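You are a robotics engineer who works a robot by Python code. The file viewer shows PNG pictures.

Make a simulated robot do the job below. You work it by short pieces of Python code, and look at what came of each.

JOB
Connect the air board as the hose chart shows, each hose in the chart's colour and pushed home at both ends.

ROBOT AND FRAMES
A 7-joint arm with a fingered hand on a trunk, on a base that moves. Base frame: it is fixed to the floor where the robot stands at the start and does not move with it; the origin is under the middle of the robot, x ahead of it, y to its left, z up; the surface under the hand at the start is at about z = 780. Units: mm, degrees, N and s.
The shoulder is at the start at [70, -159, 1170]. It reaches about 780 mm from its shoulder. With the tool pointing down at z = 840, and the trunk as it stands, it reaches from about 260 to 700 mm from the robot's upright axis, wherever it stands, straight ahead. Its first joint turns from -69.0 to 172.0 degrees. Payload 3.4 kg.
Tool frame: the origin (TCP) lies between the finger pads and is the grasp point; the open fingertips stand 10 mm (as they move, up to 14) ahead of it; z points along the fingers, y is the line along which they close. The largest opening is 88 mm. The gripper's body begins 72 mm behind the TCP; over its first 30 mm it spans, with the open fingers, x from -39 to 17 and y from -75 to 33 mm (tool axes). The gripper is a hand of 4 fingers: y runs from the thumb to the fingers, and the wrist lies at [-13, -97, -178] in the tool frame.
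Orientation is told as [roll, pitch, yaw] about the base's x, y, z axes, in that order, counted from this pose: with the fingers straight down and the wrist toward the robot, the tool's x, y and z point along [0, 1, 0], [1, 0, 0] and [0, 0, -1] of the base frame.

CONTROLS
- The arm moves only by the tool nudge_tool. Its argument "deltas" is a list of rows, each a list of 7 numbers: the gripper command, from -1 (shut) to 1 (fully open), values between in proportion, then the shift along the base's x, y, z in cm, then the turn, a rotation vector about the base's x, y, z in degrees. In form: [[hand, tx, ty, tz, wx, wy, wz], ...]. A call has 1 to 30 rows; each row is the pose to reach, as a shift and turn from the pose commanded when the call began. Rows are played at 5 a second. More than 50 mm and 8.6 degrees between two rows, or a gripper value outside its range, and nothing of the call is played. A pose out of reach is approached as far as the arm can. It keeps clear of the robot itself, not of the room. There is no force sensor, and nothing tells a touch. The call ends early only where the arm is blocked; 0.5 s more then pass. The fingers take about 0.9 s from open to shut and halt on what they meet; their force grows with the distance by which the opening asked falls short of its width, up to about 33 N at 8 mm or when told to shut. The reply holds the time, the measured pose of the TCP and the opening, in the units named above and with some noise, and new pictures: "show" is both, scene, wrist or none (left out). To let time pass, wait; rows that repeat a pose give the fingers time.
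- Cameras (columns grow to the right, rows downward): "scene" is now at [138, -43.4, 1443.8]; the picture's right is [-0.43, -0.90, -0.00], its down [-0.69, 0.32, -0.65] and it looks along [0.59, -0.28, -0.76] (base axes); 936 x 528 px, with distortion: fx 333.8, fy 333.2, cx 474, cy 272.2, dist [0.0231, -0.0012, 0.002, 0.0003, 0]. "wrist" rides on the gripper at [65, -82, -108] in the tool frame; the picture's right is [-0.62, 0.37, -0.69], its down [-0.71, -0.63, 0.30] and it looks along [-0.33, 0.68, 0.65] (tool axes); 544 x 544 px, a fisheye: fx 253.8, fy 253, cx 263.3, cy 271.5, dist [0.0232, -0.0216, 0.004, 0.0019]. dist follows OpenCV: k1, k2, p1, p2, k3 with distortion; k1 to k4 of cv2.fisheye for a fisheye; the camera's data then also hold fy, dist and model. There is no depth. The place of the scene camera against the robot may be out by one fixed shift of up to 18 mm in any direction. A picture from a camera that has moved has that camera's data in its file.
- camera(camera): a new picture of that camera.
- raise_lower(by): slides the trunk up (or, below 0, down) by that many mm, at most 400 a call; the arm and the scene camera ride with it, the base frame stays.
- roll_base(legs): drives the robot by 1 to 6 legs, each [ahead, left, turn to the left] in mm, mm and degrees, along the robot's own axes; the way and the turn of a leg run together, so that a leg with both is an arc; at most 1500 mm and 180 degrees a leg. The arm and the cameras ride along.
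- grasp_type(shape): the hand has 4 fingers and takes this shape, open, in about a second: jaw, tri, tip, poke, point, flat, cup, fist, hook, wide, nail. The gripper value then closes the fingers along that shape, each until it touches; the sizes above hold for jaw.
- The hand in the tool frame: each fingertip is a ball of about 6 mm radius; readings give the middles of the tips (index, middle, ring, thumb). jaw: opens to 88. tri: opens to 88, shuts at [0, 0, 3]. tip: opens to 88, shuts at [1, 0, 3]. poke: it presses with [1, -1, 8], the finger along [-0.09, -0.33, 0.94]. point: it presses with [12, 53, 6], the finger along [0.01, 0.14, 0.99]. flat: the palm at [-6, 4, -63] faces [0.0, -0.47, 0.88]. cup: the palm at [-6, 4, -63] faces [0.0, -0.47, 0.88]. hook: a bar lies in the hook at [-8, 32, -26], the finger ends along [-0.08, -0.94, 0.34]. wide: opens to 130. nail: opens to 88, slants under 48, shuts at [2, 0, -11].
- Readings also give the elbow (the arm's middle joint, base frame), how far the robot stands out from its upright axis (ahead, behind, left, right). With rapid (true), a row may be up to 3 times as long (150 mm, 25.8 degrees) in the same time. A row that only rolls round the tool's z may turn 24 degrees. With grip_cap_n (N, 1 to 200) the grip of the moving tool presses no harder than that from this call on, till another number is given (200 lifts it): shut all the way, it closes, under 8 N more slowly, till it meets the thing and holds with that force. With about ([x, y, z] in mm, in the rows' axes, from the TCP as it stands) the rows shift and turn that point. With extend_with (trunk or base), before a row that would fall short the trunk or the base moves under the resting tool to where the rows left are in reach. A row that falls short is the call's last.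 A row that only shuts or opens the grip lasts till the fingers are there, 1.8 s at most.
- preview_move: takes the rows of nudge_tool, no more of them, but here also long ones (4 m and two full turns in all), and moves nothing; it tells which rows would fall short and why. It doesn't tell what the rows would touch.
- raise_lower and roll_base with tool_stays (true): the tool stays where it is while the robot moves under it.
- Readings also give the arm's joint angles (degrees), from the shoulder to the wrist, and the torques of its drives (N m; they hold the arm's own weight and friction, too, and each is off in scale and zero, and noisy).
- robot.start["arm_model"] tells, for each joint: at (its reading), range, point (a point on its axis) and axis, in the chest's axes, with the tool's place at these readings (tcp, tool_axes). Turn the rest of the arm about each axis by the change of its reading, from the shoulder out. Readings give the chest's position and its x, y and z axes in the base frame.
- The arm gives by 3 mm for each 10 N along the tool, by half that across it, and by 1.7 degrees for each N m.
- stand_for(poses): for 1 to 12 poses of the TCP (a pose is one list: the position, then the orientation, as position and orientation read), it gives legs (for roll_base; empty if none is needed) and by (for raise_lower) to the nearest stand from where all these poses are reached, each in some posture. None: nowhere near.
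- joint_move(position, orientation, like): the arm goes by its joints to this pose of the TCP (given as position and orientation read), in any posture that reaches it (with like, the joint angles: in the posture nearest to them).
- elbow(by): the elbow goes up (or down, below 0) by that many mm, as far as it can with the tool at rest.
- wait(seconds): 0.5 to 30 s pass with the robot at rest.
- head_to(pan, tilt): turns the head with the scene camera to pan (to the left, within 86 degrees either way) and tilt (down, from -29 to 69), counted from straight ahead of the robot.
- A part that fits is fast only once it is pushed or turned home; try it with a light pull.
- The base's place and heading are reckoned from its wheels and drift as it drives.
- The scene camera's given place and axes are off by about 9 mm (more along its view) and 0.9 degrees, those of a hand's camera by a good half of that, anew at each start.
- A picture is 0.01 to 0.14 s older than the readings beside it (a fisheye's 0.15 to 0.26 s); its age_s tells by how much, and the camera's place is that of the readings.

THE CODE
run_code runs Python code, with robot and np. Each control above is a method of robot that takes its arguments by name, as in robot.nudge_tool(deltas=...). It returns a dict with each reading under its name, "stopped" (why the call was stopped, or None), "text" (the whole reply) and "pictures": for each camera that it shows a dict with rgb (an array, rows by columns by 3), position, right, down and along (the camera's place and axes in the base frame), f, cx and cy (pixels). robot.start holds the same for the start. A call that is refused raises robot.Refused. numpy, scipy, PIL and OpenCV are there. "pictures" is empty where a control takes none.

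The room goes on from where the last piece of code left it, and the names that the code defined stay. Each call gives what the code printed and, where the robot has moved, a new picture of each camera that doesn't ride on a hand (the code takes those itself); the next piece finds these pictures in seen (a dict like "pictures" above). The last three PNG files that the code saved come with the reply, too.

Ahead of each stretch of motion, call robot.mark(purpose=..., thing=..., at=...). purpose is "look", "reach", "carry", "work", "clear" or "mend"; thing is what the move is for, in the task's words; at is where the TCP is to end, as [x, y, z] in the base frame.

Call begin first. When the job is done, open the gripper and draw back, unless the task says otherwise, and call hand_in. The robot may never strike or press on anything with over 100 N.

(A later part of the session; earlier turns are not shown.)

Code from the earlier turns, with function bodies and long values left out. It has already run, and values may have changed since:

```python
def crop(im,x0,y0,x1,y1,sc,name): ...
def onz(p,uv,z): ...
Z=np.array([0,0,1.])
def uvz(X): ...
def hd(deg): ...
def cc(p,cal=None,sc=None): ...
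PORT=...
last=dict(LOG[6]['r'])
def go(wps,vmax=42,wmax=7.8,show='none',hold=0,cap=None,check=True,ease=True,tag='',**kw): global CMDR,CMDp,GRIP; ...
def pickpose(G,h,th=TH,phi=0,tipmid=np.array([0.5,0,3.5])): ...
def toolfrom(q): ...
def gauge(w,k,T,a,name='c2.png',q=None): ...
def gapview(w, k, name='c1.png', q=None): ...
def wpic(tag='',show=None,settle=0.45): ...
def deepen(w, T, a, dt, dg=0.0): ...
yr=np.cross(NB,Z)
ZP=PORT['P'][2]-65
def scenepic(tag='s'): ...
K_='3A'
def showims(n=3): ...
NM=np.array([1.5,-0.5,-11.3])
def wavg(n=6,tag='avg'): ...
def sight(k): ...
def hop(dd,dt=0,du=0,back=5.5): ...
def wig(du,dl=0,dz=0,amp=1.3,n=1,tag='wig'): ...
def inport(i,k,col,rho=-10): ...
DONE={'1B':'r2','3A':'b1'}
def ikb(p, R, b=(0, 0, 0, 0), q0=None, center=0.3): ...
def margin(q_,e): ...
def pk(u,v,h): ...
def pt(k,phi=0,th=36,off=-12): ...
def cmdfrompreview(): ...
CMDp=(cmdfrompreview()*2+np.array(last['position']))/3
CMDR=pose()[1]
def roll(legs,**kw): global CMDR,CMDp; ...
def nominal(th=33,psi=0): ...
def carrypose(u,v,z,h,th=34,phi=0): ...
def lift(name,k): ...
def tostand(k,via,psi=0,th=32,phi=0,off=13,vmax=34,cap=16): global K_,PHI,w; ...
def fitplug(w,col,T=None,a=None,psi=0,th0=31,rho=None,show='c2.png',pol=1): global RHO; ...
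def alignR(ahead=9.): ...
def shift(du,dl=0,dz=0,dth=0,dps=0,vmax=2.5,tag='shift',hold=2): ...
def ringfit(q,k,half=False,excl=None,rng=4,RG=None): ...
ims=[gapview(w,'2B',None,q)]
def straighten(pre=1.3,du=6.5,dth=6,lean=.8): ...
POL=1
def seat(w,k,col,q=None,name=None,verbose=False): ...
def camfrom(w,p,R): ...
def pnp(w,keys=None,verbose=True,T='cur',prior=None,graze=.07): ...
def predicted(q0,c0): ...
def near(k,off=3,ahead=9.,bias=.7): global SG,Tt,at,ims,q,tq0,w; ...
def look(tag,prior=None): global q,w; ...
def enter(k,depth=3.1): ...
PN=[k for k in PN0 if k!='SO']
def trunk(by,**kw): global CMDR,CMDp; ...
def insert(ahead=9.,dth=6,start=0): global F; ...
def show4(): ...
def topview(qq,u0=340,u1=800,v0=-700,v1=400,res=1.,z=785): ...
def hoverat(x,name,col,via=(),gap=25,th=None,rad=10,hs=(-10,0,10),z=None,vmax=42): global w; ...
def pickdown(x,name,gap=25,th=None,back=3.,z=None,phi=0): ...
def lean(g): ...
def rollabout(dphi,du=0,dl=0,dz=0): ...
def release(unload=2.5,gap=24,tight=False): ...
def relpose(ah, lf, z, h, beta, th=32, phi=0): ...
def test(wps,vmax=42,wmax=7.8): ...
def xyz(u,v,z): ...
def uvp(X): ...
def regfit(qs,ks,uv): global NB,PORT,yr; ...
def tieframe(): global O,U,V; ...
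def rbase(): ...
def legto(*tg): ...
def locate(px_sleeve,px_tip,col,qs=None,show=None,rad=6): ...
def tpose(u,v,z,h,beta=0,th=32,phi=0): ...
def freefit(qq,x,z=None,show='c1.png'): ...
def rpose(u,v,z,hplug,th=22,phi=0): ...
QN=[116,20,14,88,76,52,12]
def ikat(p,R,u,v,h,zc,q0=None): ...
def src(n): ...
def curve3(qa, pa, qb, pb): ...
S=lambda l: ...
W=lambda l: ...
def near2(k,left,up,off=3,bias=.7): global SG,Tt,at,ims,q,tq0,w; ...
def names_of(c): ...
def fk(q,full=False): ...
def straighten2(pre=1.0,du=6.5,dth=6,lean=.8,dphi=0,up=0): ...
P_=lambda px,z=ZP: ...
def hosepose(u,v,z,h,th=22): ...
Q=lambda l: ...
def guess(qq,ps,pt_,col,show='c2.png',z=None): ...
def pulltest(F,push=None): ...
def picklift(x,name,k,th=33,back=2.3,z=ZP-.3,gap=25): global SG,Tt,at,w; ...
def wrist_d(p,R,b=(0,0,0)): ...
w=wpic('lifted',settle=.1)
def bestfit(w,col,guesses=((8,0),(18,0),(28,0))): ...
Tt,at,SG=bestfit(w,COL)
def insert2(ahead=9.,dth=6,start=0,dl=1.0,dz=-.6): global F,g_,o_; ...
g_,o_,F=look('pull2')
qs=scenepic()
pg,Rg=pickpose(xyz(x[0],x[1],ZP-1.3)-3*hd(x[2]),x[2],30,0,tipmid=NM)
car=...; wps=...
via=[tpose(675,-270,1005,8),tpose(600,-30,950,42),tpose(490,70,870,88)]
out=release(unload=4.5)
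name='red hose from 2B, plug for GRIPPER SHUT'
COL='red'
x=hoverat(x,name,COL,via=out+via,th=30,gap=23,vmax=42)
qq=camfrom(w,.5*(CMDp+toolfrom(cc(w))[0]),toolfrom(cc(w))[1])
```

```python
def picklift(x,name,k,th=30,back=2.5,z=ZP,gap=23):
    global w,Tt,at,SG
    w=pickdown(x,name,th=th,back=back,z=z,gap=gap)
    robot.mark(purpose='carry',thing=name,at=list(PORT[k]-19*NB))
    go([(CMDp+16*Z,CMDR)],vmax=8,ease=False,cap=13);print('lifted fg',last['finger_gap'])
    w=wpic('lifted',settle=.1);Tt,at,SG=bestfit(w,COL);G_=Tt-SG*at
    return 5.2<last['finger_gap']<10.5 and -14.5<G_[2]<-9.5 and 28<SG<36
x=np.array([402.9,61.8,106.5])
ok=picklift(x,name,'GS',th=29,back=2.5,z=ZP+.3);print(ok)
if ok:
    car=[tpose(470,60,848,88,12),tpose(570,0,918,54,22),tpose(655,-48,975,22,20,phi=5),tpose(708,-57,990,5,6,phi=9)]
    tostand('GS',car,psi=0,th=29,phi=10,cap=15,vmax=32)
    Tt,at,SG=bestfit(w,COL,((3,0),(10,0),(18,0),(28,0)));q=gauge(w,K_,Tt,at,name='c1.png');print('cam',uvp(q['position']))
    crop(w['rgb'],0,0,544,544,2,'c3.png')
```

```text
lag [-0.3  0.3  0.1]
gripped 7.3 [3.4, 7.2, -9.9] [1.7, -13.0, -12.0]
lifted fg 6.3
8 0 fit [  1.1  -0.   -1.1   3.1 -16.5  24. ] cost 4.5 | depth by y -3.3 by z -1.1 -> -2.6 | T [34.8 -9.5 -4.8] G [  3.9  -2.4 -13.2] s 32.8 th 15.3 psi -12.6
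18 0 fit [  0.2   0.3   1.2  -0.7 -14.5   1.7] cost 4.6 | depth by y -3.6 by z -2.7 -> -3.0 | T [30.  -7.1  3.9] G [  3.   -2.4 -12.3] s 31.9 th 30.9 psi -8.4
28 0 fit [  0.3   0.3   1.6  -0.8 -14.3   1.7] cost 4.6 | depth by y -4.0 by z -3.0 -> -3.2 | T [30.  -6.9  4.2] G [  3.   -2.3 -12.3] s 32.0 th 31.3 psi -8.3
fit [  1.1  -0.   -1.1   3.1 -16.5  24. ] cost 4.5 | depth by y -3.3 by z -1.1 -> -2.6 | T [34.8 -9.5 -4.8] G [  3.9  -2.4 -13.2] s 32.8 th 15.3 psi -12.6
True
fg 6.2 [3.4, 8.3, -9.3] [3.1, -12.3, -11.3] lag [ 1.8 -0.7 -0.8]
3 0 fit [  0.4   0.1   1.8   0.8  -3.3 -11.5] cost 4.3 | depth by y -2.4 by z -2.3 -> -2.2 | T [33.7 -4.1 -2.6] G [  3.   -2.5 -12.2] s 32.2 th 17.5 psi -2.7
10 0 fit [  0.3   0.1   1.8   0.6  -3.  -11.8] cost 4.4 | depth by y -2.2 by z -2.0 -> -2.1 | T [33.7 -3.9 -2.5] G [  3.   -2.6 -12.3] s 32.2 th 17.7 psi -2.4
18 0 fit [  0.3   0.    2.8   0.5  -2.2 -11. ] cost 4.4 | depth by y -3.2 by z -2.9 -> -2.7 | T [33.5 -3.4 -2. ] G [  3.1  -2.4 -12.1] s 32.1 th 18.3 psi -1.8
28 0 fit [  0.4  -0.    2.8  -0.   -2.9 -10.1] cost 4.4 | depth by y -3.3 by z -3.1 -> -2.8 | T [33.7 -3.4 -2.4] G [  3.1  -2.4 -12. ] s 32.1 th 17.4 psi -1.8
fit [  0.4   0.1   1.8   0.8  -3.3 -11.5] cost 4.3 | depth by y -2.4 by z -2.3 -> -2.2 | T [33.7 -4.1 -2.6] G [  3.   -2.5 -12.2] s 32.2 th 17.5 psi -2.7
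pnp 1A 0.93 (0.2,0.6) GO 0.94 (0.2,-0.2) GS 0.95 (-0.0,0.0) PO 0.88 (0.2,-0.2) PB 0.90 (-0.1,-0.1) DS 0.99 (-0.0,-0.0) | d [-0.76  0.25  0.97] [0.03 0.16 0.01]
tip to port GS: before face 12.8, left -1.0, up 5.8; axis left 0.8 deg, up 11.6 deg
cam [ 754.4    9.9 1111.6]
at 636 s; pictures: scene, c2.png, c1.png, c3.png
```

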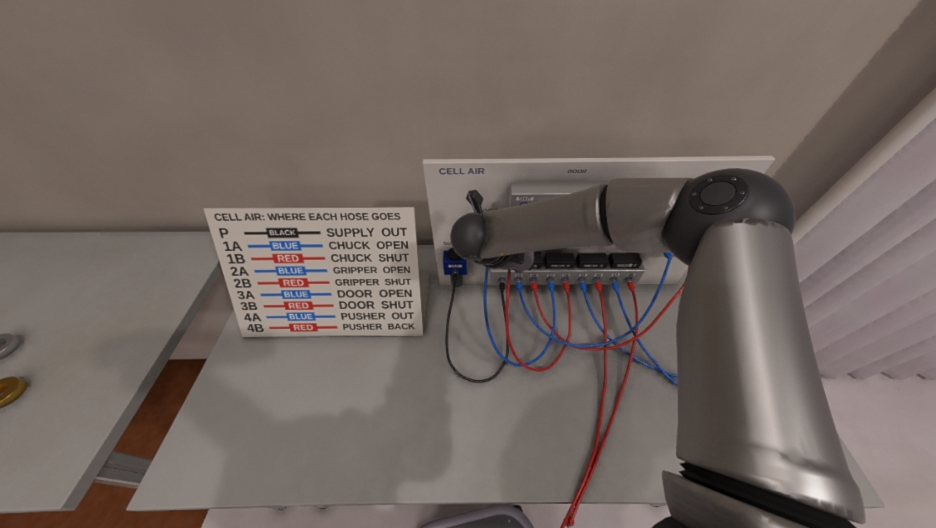

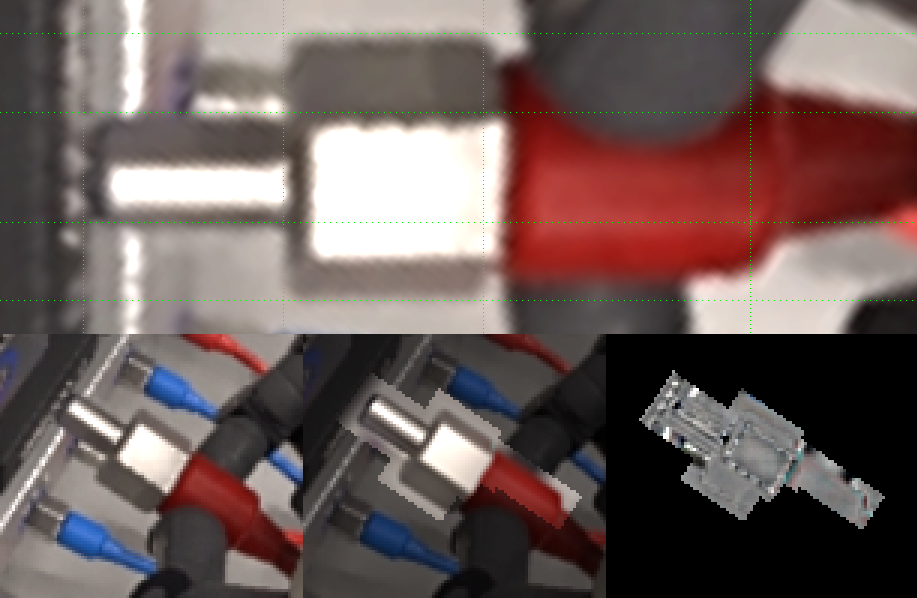

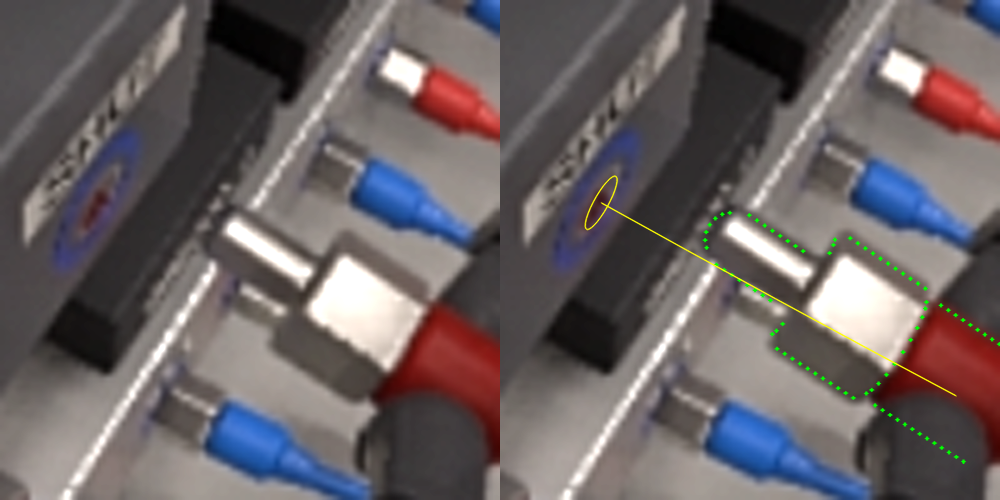

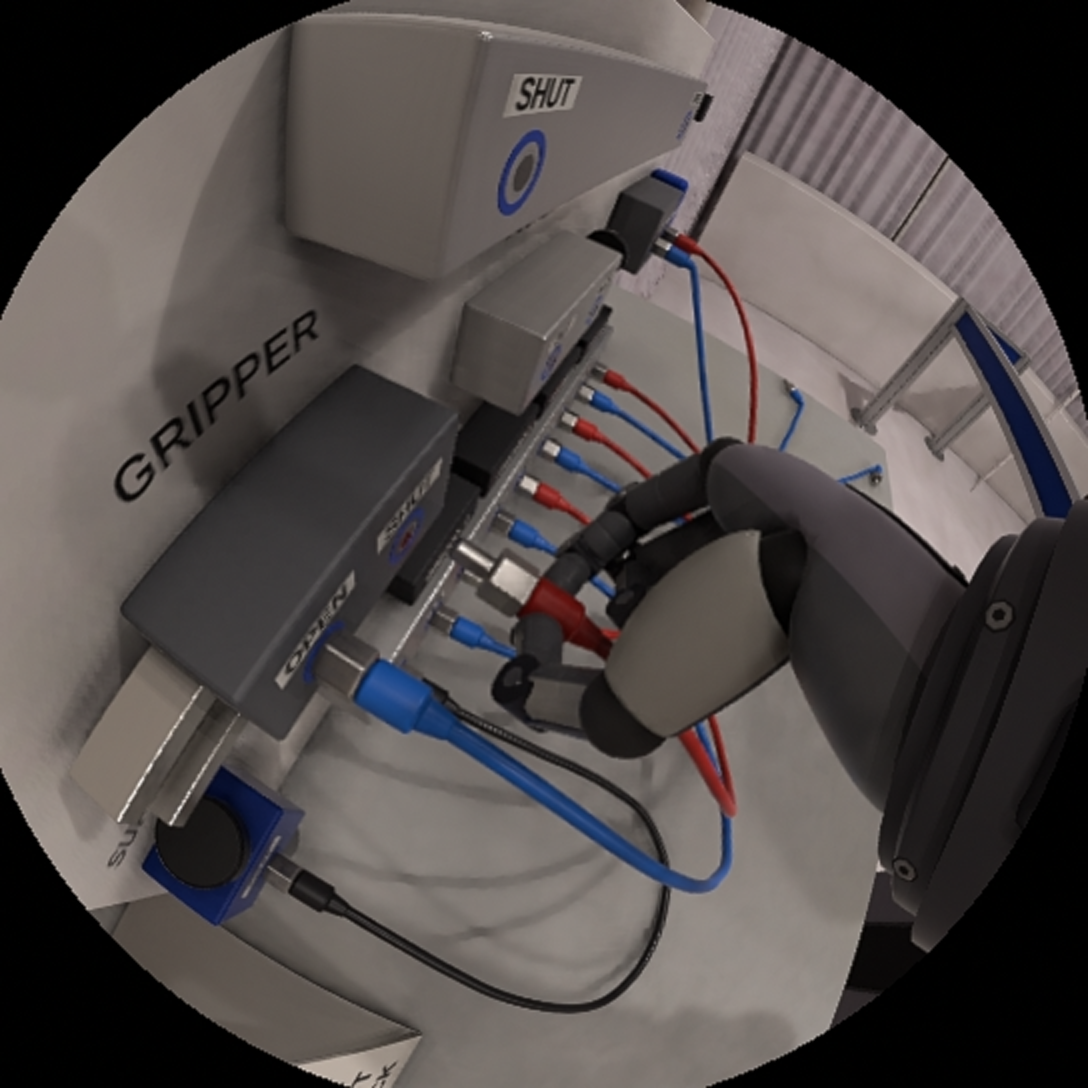

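```python
near(K_,ahead=14);showims(1)
```

```text
lean kept 7.5 deg
fit [ -0.3  -0.    3.6  -0.1  -0.5 -10.8] cost 4.2 | depth by y -4.6 by z -3.8 -> -3.6 | T [33.6 -3.7 -2.2] G [  3.3  -2.5 -12. ] s 31.9 th 18.1 psi -2.1
depth change 0.6
pnp P 0.92 (1.2,-5.5) GO 0.91 (-0.5,0.3) GS 0.90 (-0.0,0.1) PO 0.85 (-0.3,0.3) PB 0.83 (-0.1,0.2) DS 0.97 (2.5,-1.6) | d [-0.6   0.3   0.08] [ 0.03  0.03 -0.05]
tip to port GS: before face 3.7, left 0.1, up -0.2; axis left 3.3 deg, up 6.2 deg
at 637 s; pictures: scene, c2.png, c1.png
```

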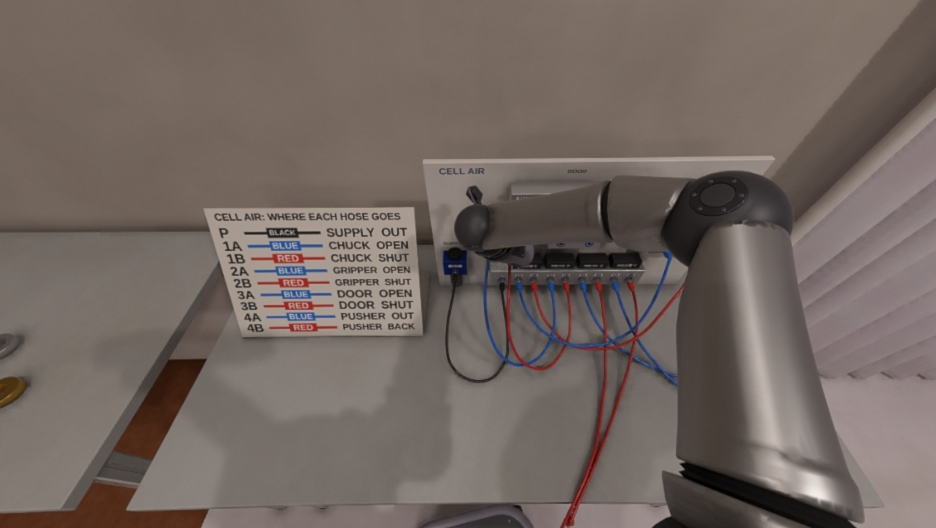

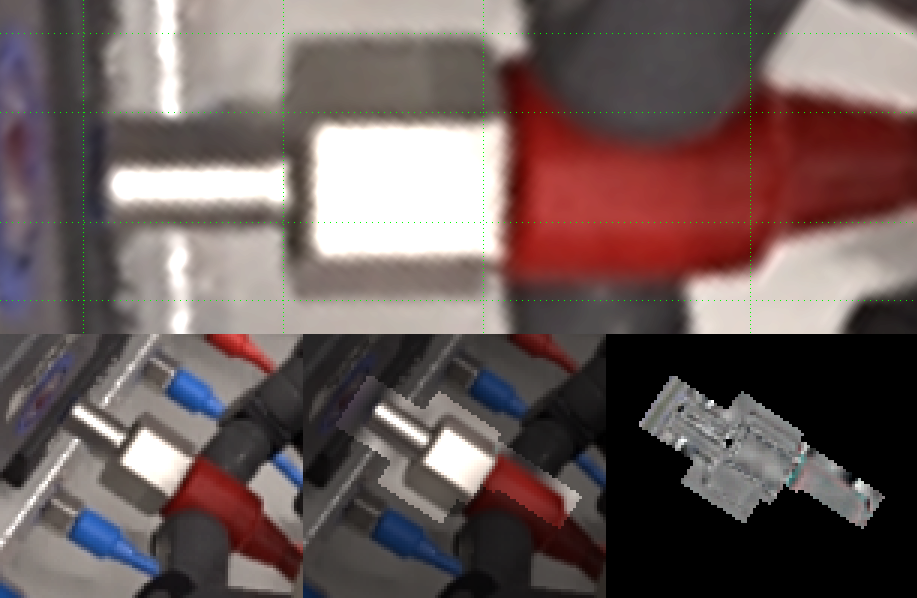

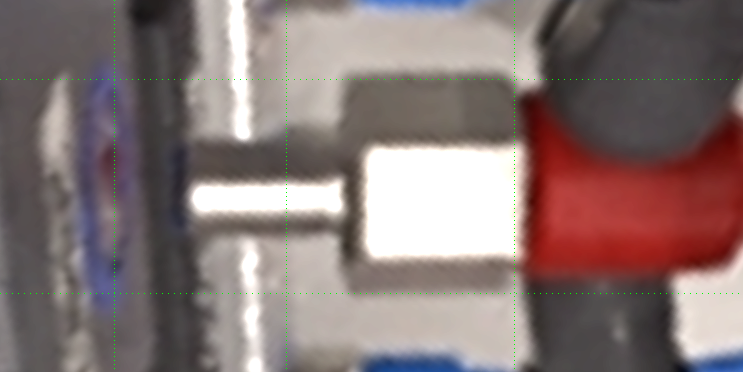

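```python
PN=[k for k in PN if k!='P']
r_=insert2(dth=7,start=1,dl=.7,dz=-.4);print(r_,last['fingertips'][0],last['fingertips'][3])
if r_=='home': g_,o_,F=pulltest(np.array([F[0],.5*F[1],.5*F[2]]))
show4()
```

```text
enter: gap 11.5 off 0.6 | F [0.8 0.7 0.1] fg 6.1 | pinch before 29.4 left -1.8 up -3.1 | tip(est) before -2.3 deep -0.4 across -0.2 | cam before 16 | 3 rings
enter? [3.4, 8.0, -9.3] [0.8, -11.9, -12.0]
at 639 s; pictures: scene, c1.png
```

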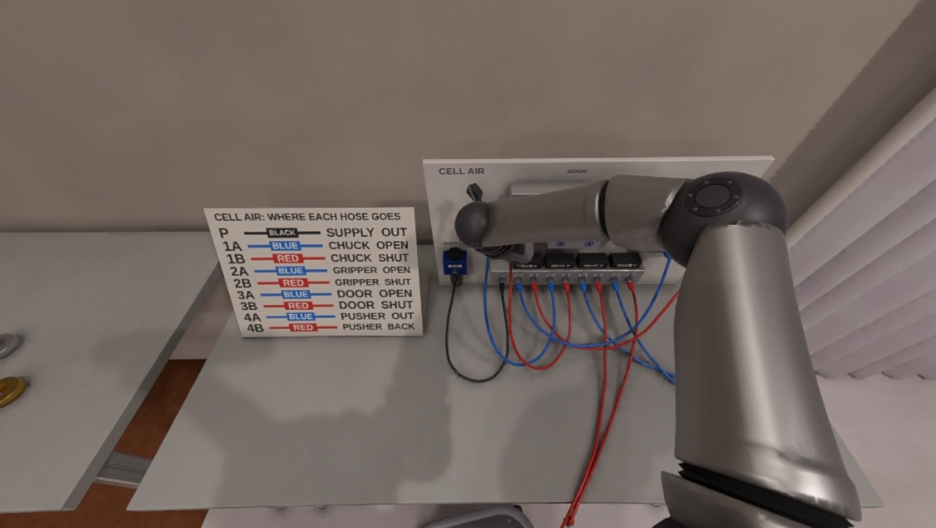

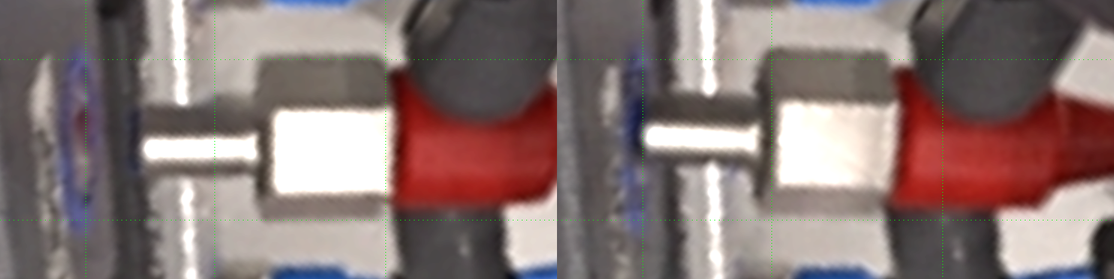

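```python
w=wavg(4,'GS miss');T_,a_,s_=fitplug(w,COL,Tt,at,rho=RHO,pol=POL);T_,a_=deepen(w,T_,a_,.7)
gauge(w,K_,T_,a_,name=None,q=q);sg=sight(K_);print('sight',uvz(sg))
ims.append(gapview(w,K_,None,q));showims(2)
crop(w['rgb'],205,245,285,315,12,'c3.png')
```

```text
fit [-0.5  0.4  2.1  0.7 -6.4 -6.7] cost 4.7 | depth by y -3.3 by z -3.9 -> -2.9 | T [33.8 -5.7 -3.7] G [  3.3  -2.4 -11.4] s 31.6 th 14.2 psi -6.1
tip to port GS: before face -1.8, left 1.7, up 2.0; axis left 6.3 deg, up 10.3 deg
sight [ 0.  -0.5 -0.9]
at 639 s; pictures: c2.png, c1.png, c3.png
```

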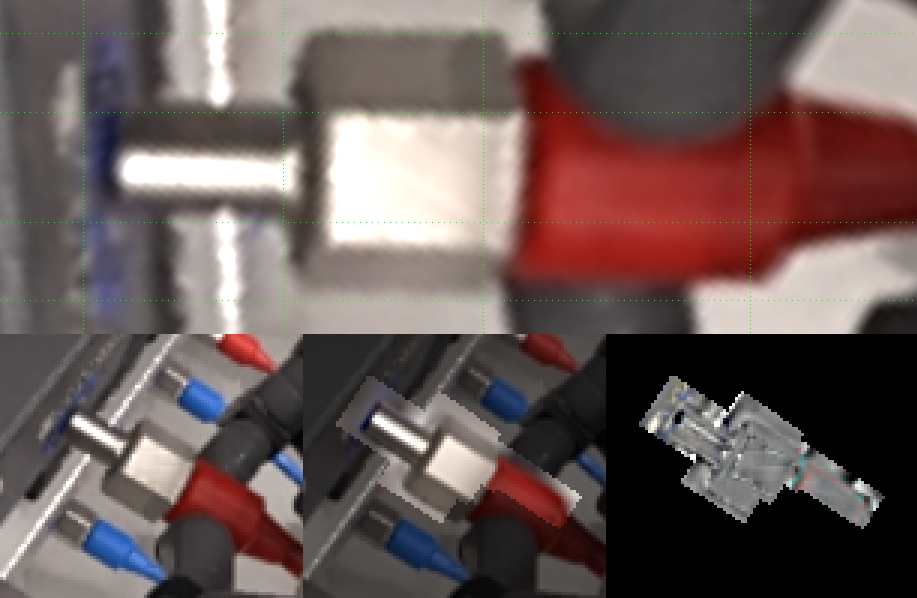

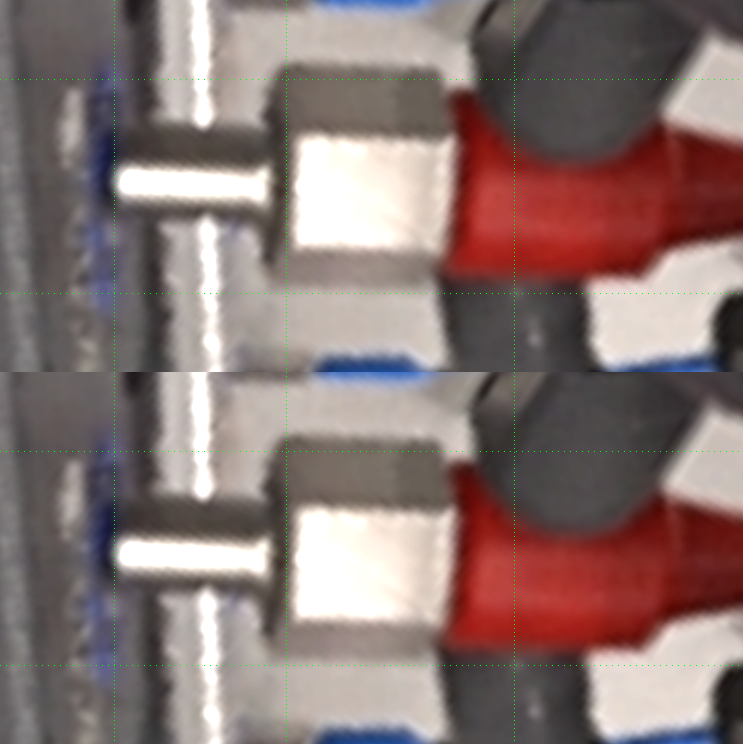

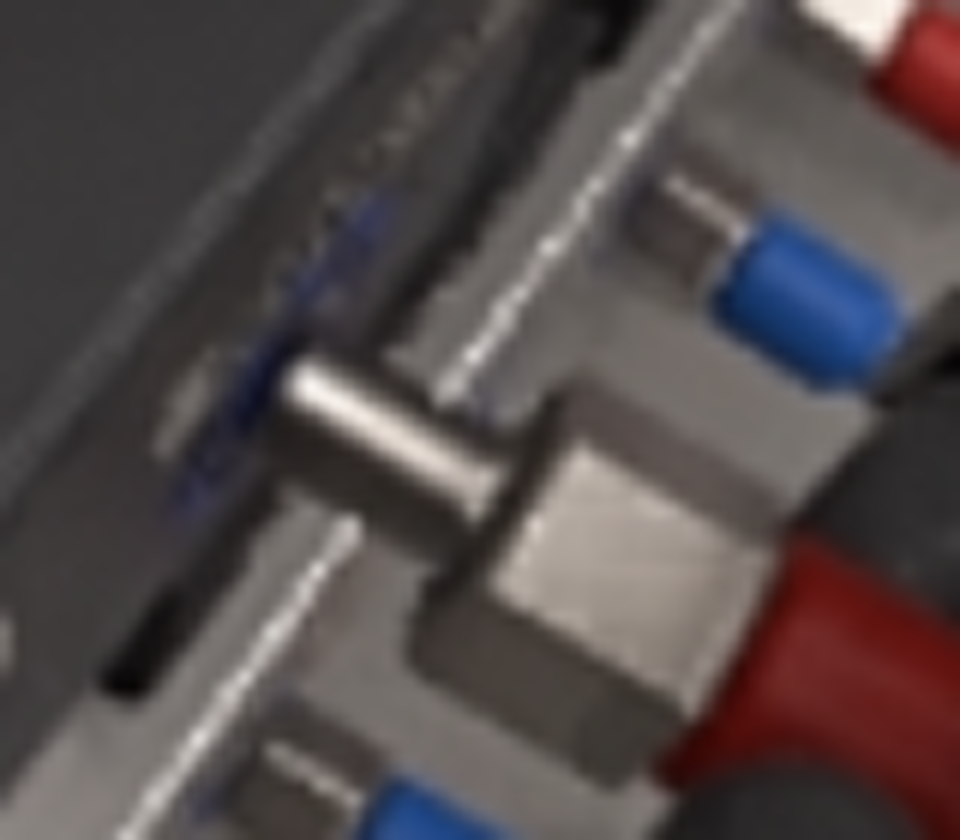

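```python
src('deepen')
Tt,at=deepen(w,T_,a_,-.7);SG=s_
qa=q;ca=(CMDp.copy(),CMDR.copy())
go([(CMDp-4*NB,CMDR)],vmax=4,ease=False)
q=camfrom(w,*predicted(qa,ca));q['position']=q['position']+1.0*NB
near(K_,ahead=16,bias=-.6);showims(1);print(last['fingertips'][0],last['fingertips'][3])
```

```text
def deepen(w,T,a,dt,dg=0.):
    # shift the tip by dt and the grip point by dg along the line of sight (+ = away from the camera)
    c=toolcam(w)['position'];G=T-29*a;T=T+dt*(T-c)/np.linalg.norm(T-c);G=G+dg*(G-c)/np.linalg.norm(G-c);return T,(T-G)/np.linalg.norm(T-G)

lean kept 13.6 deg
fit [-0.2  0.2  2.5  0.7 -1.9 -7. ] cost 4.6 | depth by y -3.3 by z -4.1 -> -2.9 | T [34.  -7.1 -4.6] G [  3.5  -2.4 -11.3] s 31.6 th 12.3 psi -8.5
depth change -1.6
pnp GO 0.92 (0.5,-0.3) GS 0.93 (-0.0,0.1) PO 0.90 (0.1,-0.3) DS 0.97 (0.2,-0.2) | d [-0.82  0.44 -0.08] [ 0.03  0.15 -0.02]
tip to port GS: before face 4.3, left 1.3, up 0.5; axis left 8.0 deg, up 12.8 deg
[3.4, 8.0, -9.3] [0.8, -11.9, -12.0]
at 640 s; pictures: scene, c2.png, c1.png
```

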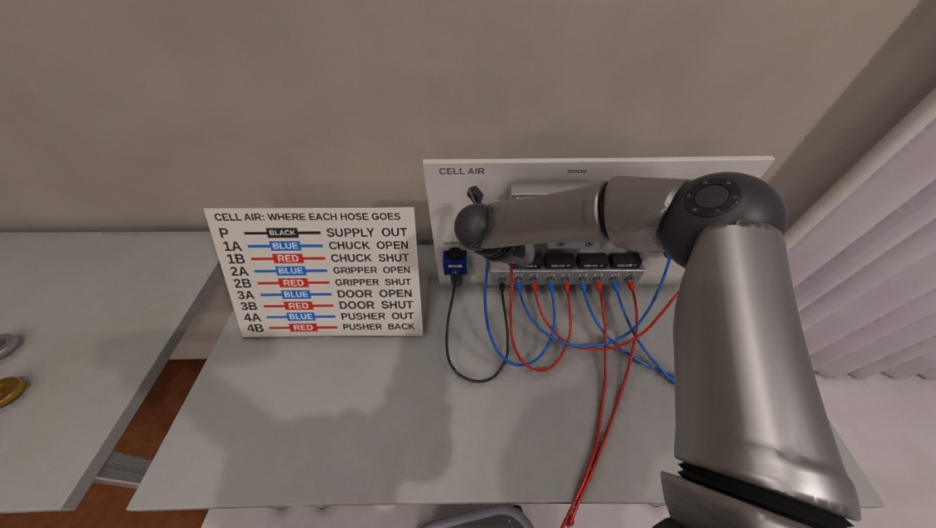

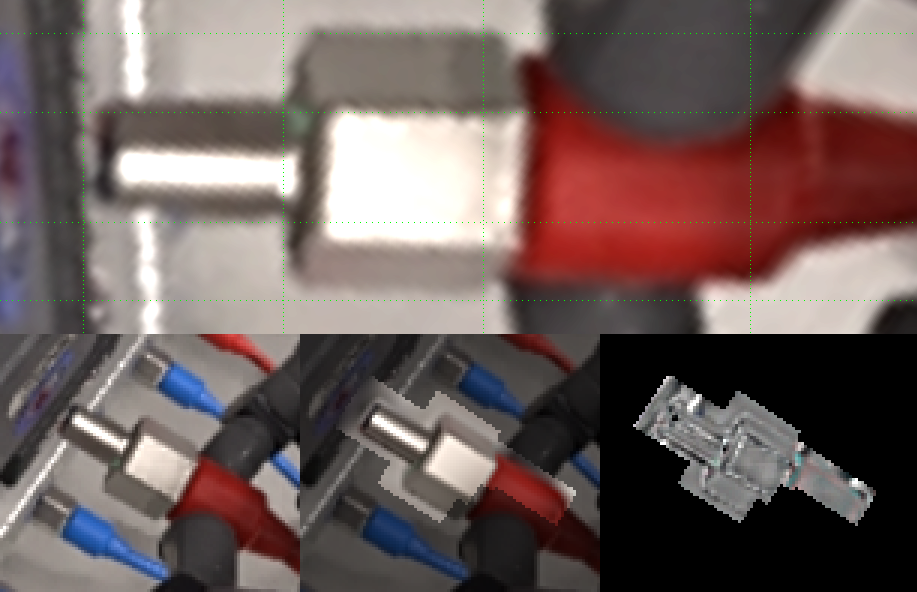

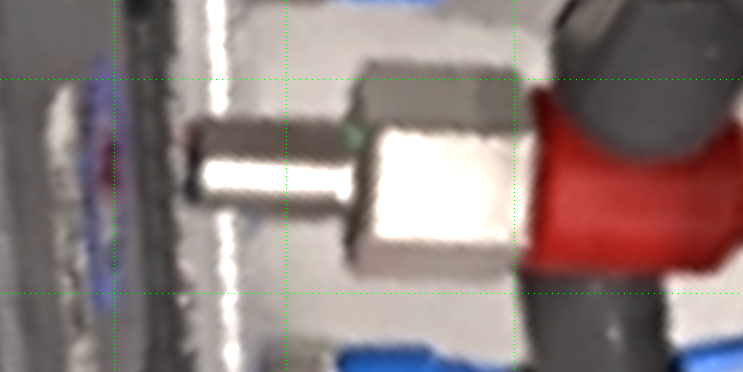

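```python
p,R=toolfrom(q);acr=np.cross(NB,sight(K_));print(uvz(acr))
thumb=acr if acr@yr<0 else -acr
Tt=Tt+R.T@(.3*thumb)
g_,o_,F=enter(K_,depth=3.3);print(last['fingertips'][0],last['fingertips'][3]);showims(2)
```

```text
[-0.   0.9 -0.5]
enter: gap 12.0 off -0.4 | F [4.6 0.8 0.5] fg 6.1 | pinch before 28.8 left -4.8 up -7.0 | tip(est) before -1.7 deep 0.1 across -0.3 | cam before 13 | 3 rings
[3.4, 8.0, -9.3] [-0.1, -12.6, -11.9]
at 641 s; pictures: scene, c1.png
```

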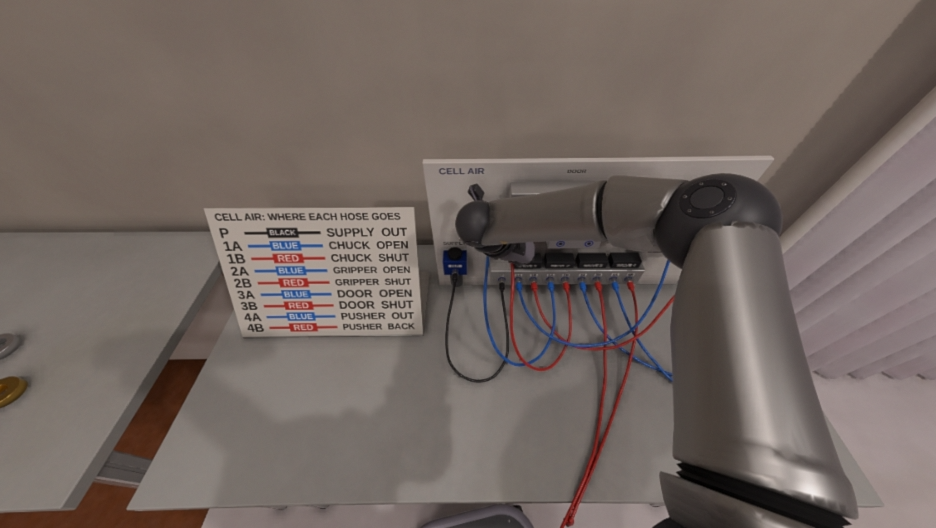

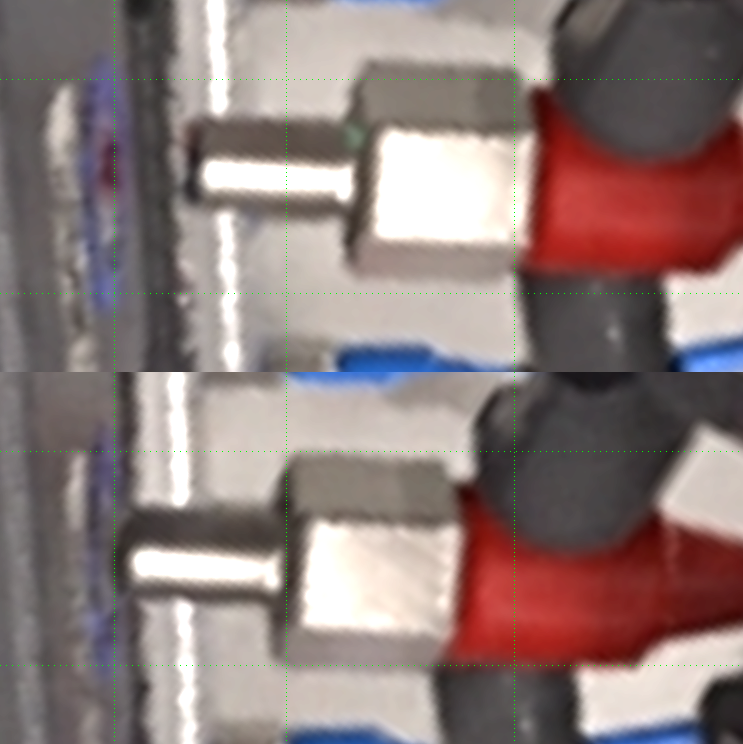

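```python
g_,o_,F=hop(-4.4,0,du=-.3,back=5);print(last['fingertips'][0],last['fingertips'][3]);showims(2)
```

```text
hop -4.4: gap 9.9 off -0.5 | F [2.1 0.4 1.2] fg 6.5 | pinch before 27.2 left -2.7 up -3.6 | tip(est) before -3.3 deep -3.8 across -0.1 | cam before 11 | 3 rings
[3.4, 8.0, -9.3] [0.5, -11.8, -12.1]
at 643 s; pictures: scene, c1.png
```

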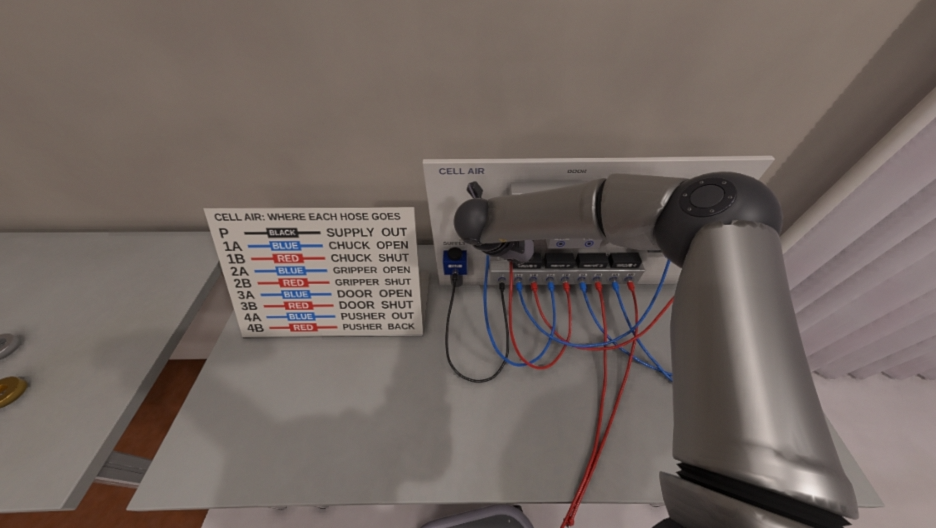

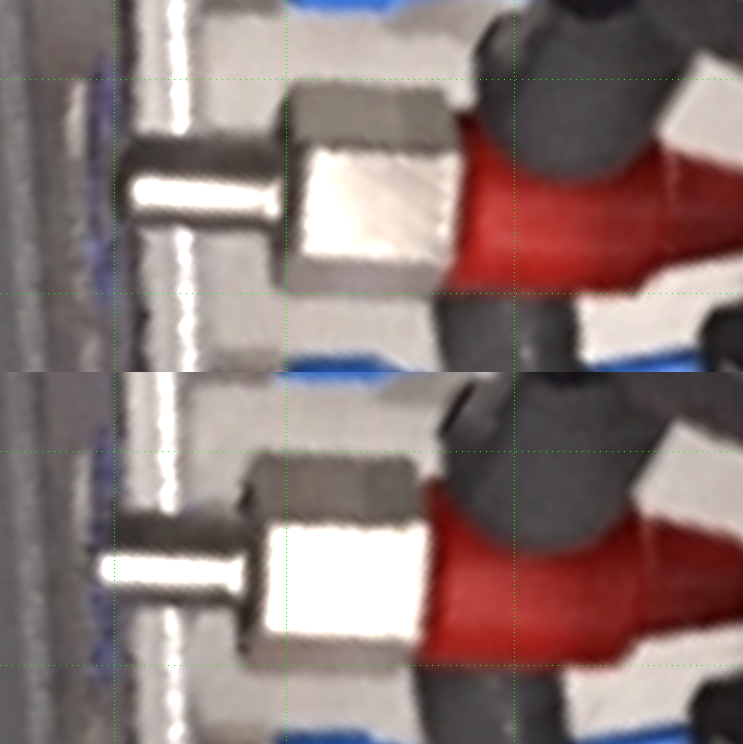

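```python
g_,o_,F=straighten2(dth=7,pre=.6,du=5.8,lean=.8,up=.6)
if g_<7.5 and F[0]<11:
    g_,o_,F=wig(g_+3.5-.4*max(0,F[0]-6.5),.6-.8*o_,-.4+.6*o_,amp=1.3,n=2)
print(last['fingertips'][0],last['fingertips'][3]);showims(3)
```

```text
straighten: gap 5.6 off 0.2 | F [5.8 2.8 2.7] fg 6.6 | pinch before 24.0 left 1.0 up 0.5 | tip(est) before -5.4 deep -12.5 across -0.4 | cam before 23 | 5 rings
wig: gap 0.9 off -0.5 | F [13.8  2.5  4.3] fg 6.6 | pinch before 18.1 left -0.2 up 0.5 | tip(est) before -11.3 deep -12.0 across -1.5 | cam before 17 | 4 rings
[3.4, 8.0, -9.3] [1.3, -11.4, -12.2]
at 647 s; pictures: scene, c1.png
```

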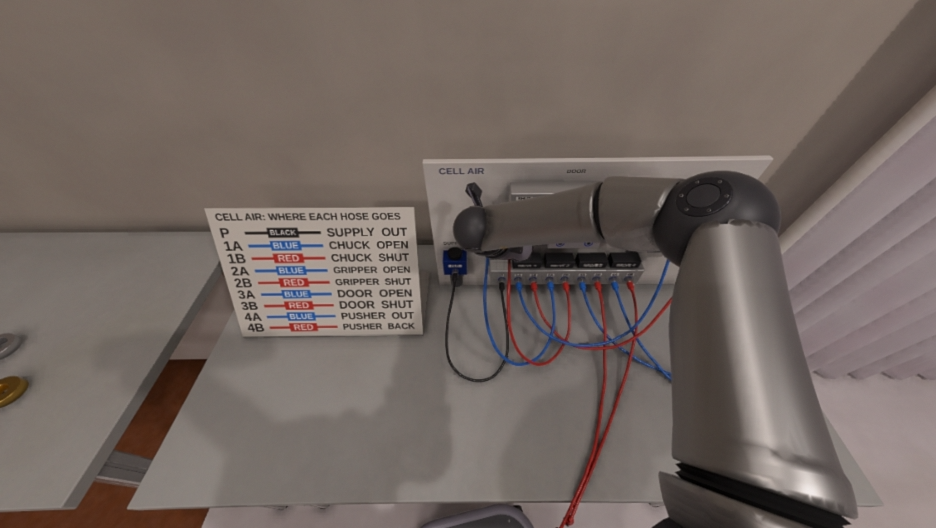

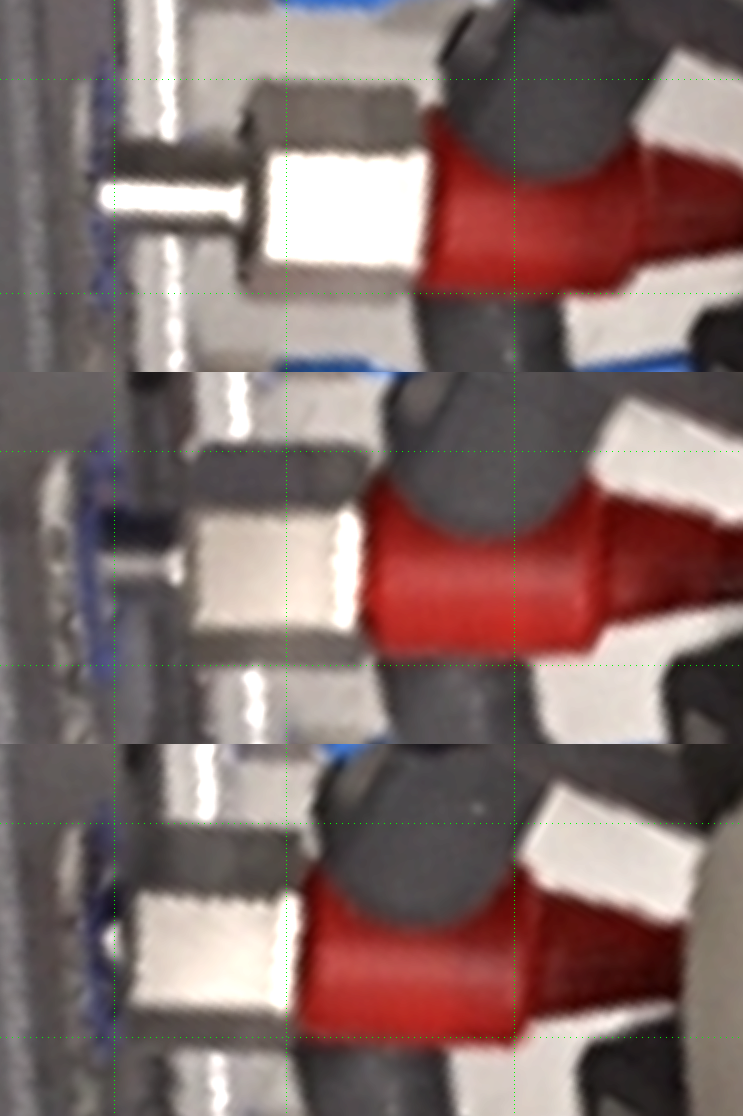

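```python
g_,o_,F=wig(1.5,0,-1.3,amp=1.1,n=1)
if g_<.35: g_,o_,F=pulltest(np.array([F[0],.5*F[1],.3*F[2]]))
showims(3)
qs=scenepic();crop(qs['rgb'],500,330,700,528,6,'c2.png')
```

```text
wig: gap -0.4 off -0.2 | F [13.6  2.3  2.2] fg 6.5 | pinch before 16.5 left -0.2 up -0.1 | tip(est) before -12.9 deep -11.5 across -1.3 | cam before 16 | 3 rings
pushed with [13.5  2.4  2.5]
pull: gap -0.1 off 0.3 | F [-3.7  1.2  0.9] fg 6.4 | pinch before 18.9 left 0.7 up -1.1 | tip(est) before -10.4 deep -11.1 across -0.1 | cam before 19 | 4 rings
at 650 s; pictures: scene, c1.png, c2.png
```

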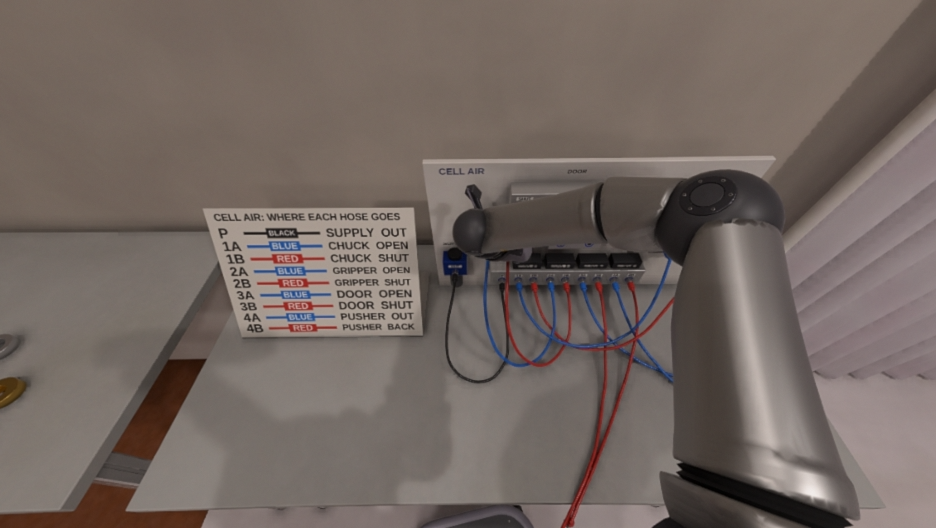

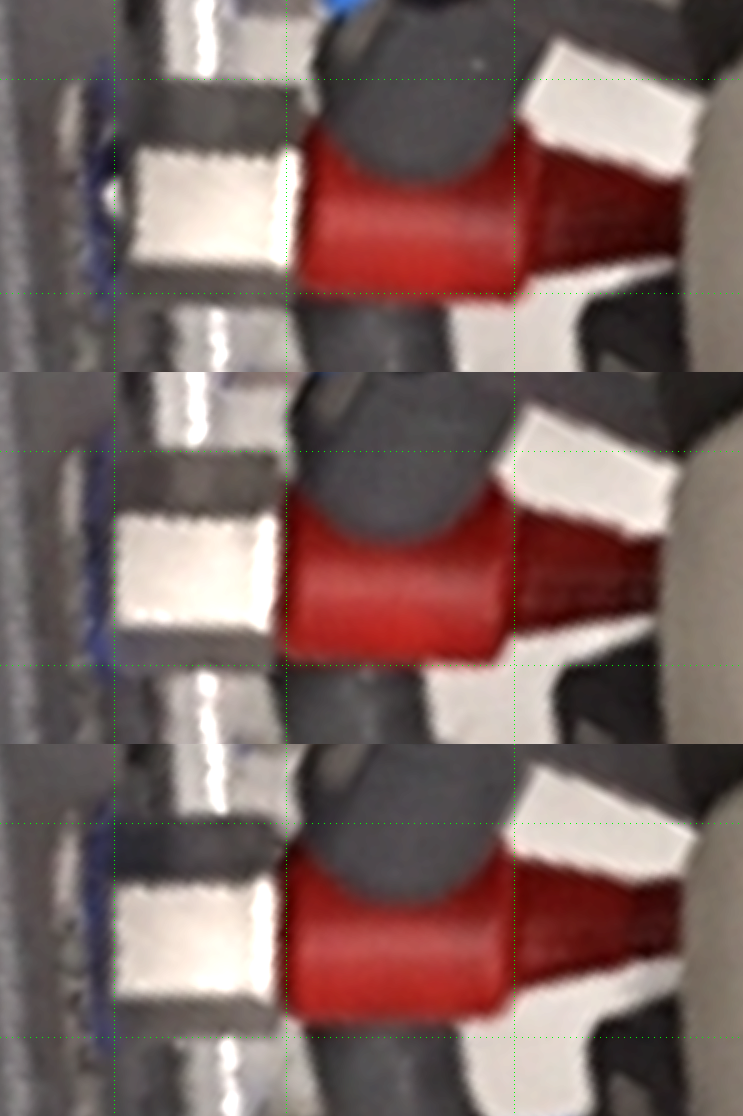

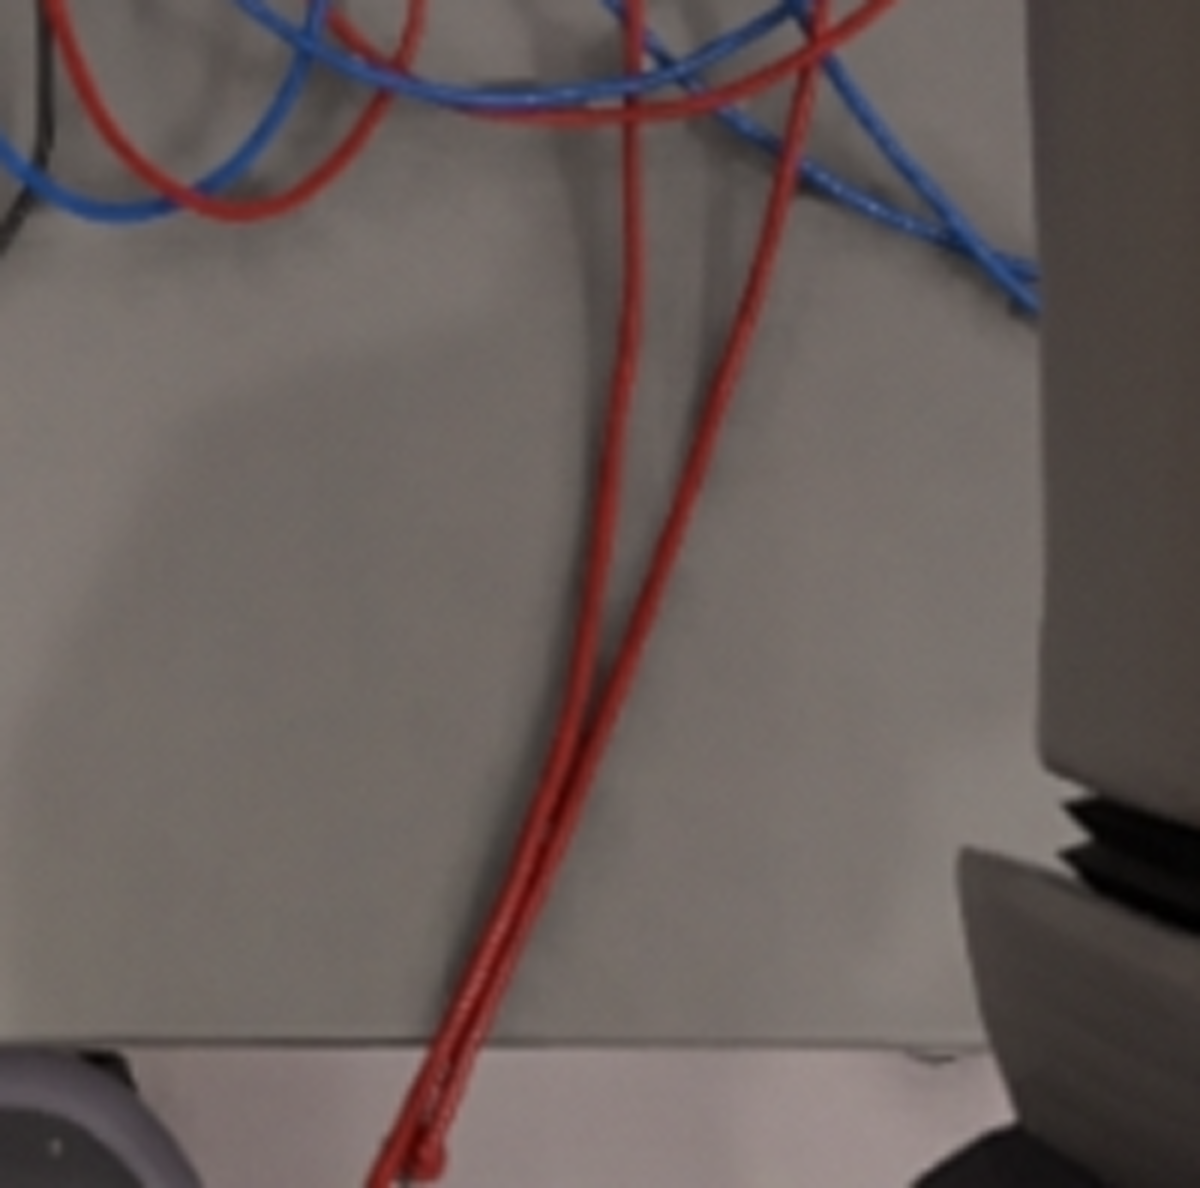

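```python
DONE['GS']='r3'
Sx=lambda l:[(500+(a_+.5)/6-.5,330+(b_+.5)/6-.5) for a_,b_ in l]
for z_ in (785,800):
    print('r1',np.round(uvp(onz(qs,Sx([(745,310),(680,520),(620,680),(560,830),(485,1040),(432,1160)]),z_))[:,:2]).tolist())
    print('r4',np.round(uvp(onz(qs,Sx([(632,310),(606,520),(580,680),(535,830),(440,1040),(378,1180)]),z_))[:,:2]).tolist())
def chain(u,v,z,hs,th=22,q_=None):
    q_=np.array(last['joint angles']) if q_ is None else q_;o=[]
    for h_ in hs:
        q_,e=ikb(*hosepose(u,v,z,h_,th),q0=q_);o.append('%d:%s'%(h_,margin(q_,e)))
    return ' '.join(o)
for pt_ in ((520,-300,790),(385,-235,790),(385,-235,880),(450,-100,860),(430,-120,790)):
    print(pt_,chain(*pt_,range(0,200,30)));print('      ',chain(*pt_,range(0,-220,-30)))
print(last['chest position'],last.get('robot stands out',''), [k for k in last.keys()])
```

```text
r1 [[570.0, -307.0], [499.0, -266.0], [451.0, -235.0], [409.0, -206.0], [357.0, -173.0], [329.0, -153.0]]
r4 [[569.0, -267.0], [499.0, -242.0], [450.0, -222.0], [409.0, -199.0], [357.0, -160.0], [325.0, -137.0]]
r1 [[564.0, -301.0], [495.0, -260.0], [447.0, -229.0], [407.0, -202.0], [356.0, -169.0], [329.0, -149.0]]
r4 [[564.0, -262.0], [494.0, -236.0], [447.0, -217.0], [407.0, -194.0], [355.0, -157.0], [324.0, -134.0]]
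(520, -300, 790) 0: 24/j4 30: 22/j4 60: 28/j4 90: 39/j4 120: 48/j6 150: 41/j6 180: 33/j6
       0: 24/j4 -30: 32/j4 -60: 44/j4 -90: 42/j6 -120: 34/j6 -150: 35/j6 -180: 28/j5 -210:  9/j5
(385, -235, 790) 0: 10/j4 30: 10/j4 60: 14/j4 90: 21/j4 120: 28/j4 150: 34/j4 180: 37/j4
       0: 10/j4 -30: 14/j4 -60: 21/j4 -90: 28/j4 -120: 34/j4 -150: 37/j4 -180: 32/j5 -210: 29/j2
(385, -235, 880) 0:X  99  30:X  91  60:X  40  90:  4/j4 120: 12/j4 150: 19/j4 180: 22/j4
       0:X  99  -30:X  41  -60:  4/j4 -90: 12/j4 -120: 19/j4 -150: 22/j1 -180:  7/j1 -210:X 199 
(450, -100, 860) 0:  9/j4 30:  1/j4 60:X  35  90:X  14  120:  6/j4 150: 15/j4 180: 24/j4
       0:  9/j4 -30: 18/j4 -60: 27/j4 -90: 32/j4 -120: 34/j4 -150: 31/j4 -180: 24/j4 -210: 15/j4
(430, -120, 790) 0: 18/j4 30: 13/j4 60: 10/j4 90: 13/j4 120: 18/j4 150: 26/j4 180: 33/j4
       0: 18/j4 -30: 26/j4 -60: 33/j4 -90: 39/j4 -120: 41/j4 -150: 39/j4 -180: 33/j4 -210: 26/j4
[150.8, -49.3, 1213.2]  ['stopped', 'clock', 'position', 'orientation', 'finger_gap', 'shape', 'fingertips', 'joint angles', 'joint torques', 'elbow', 'trunk travel left (down, up)', 'robot x, y, heading', 'stands out', 'chest position', 'chest axes', 'head pan, tilt', 'taken', "joints allow a turn about the tool's z of"]
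at 650 s; pictures: none, as the robot has not moved
```

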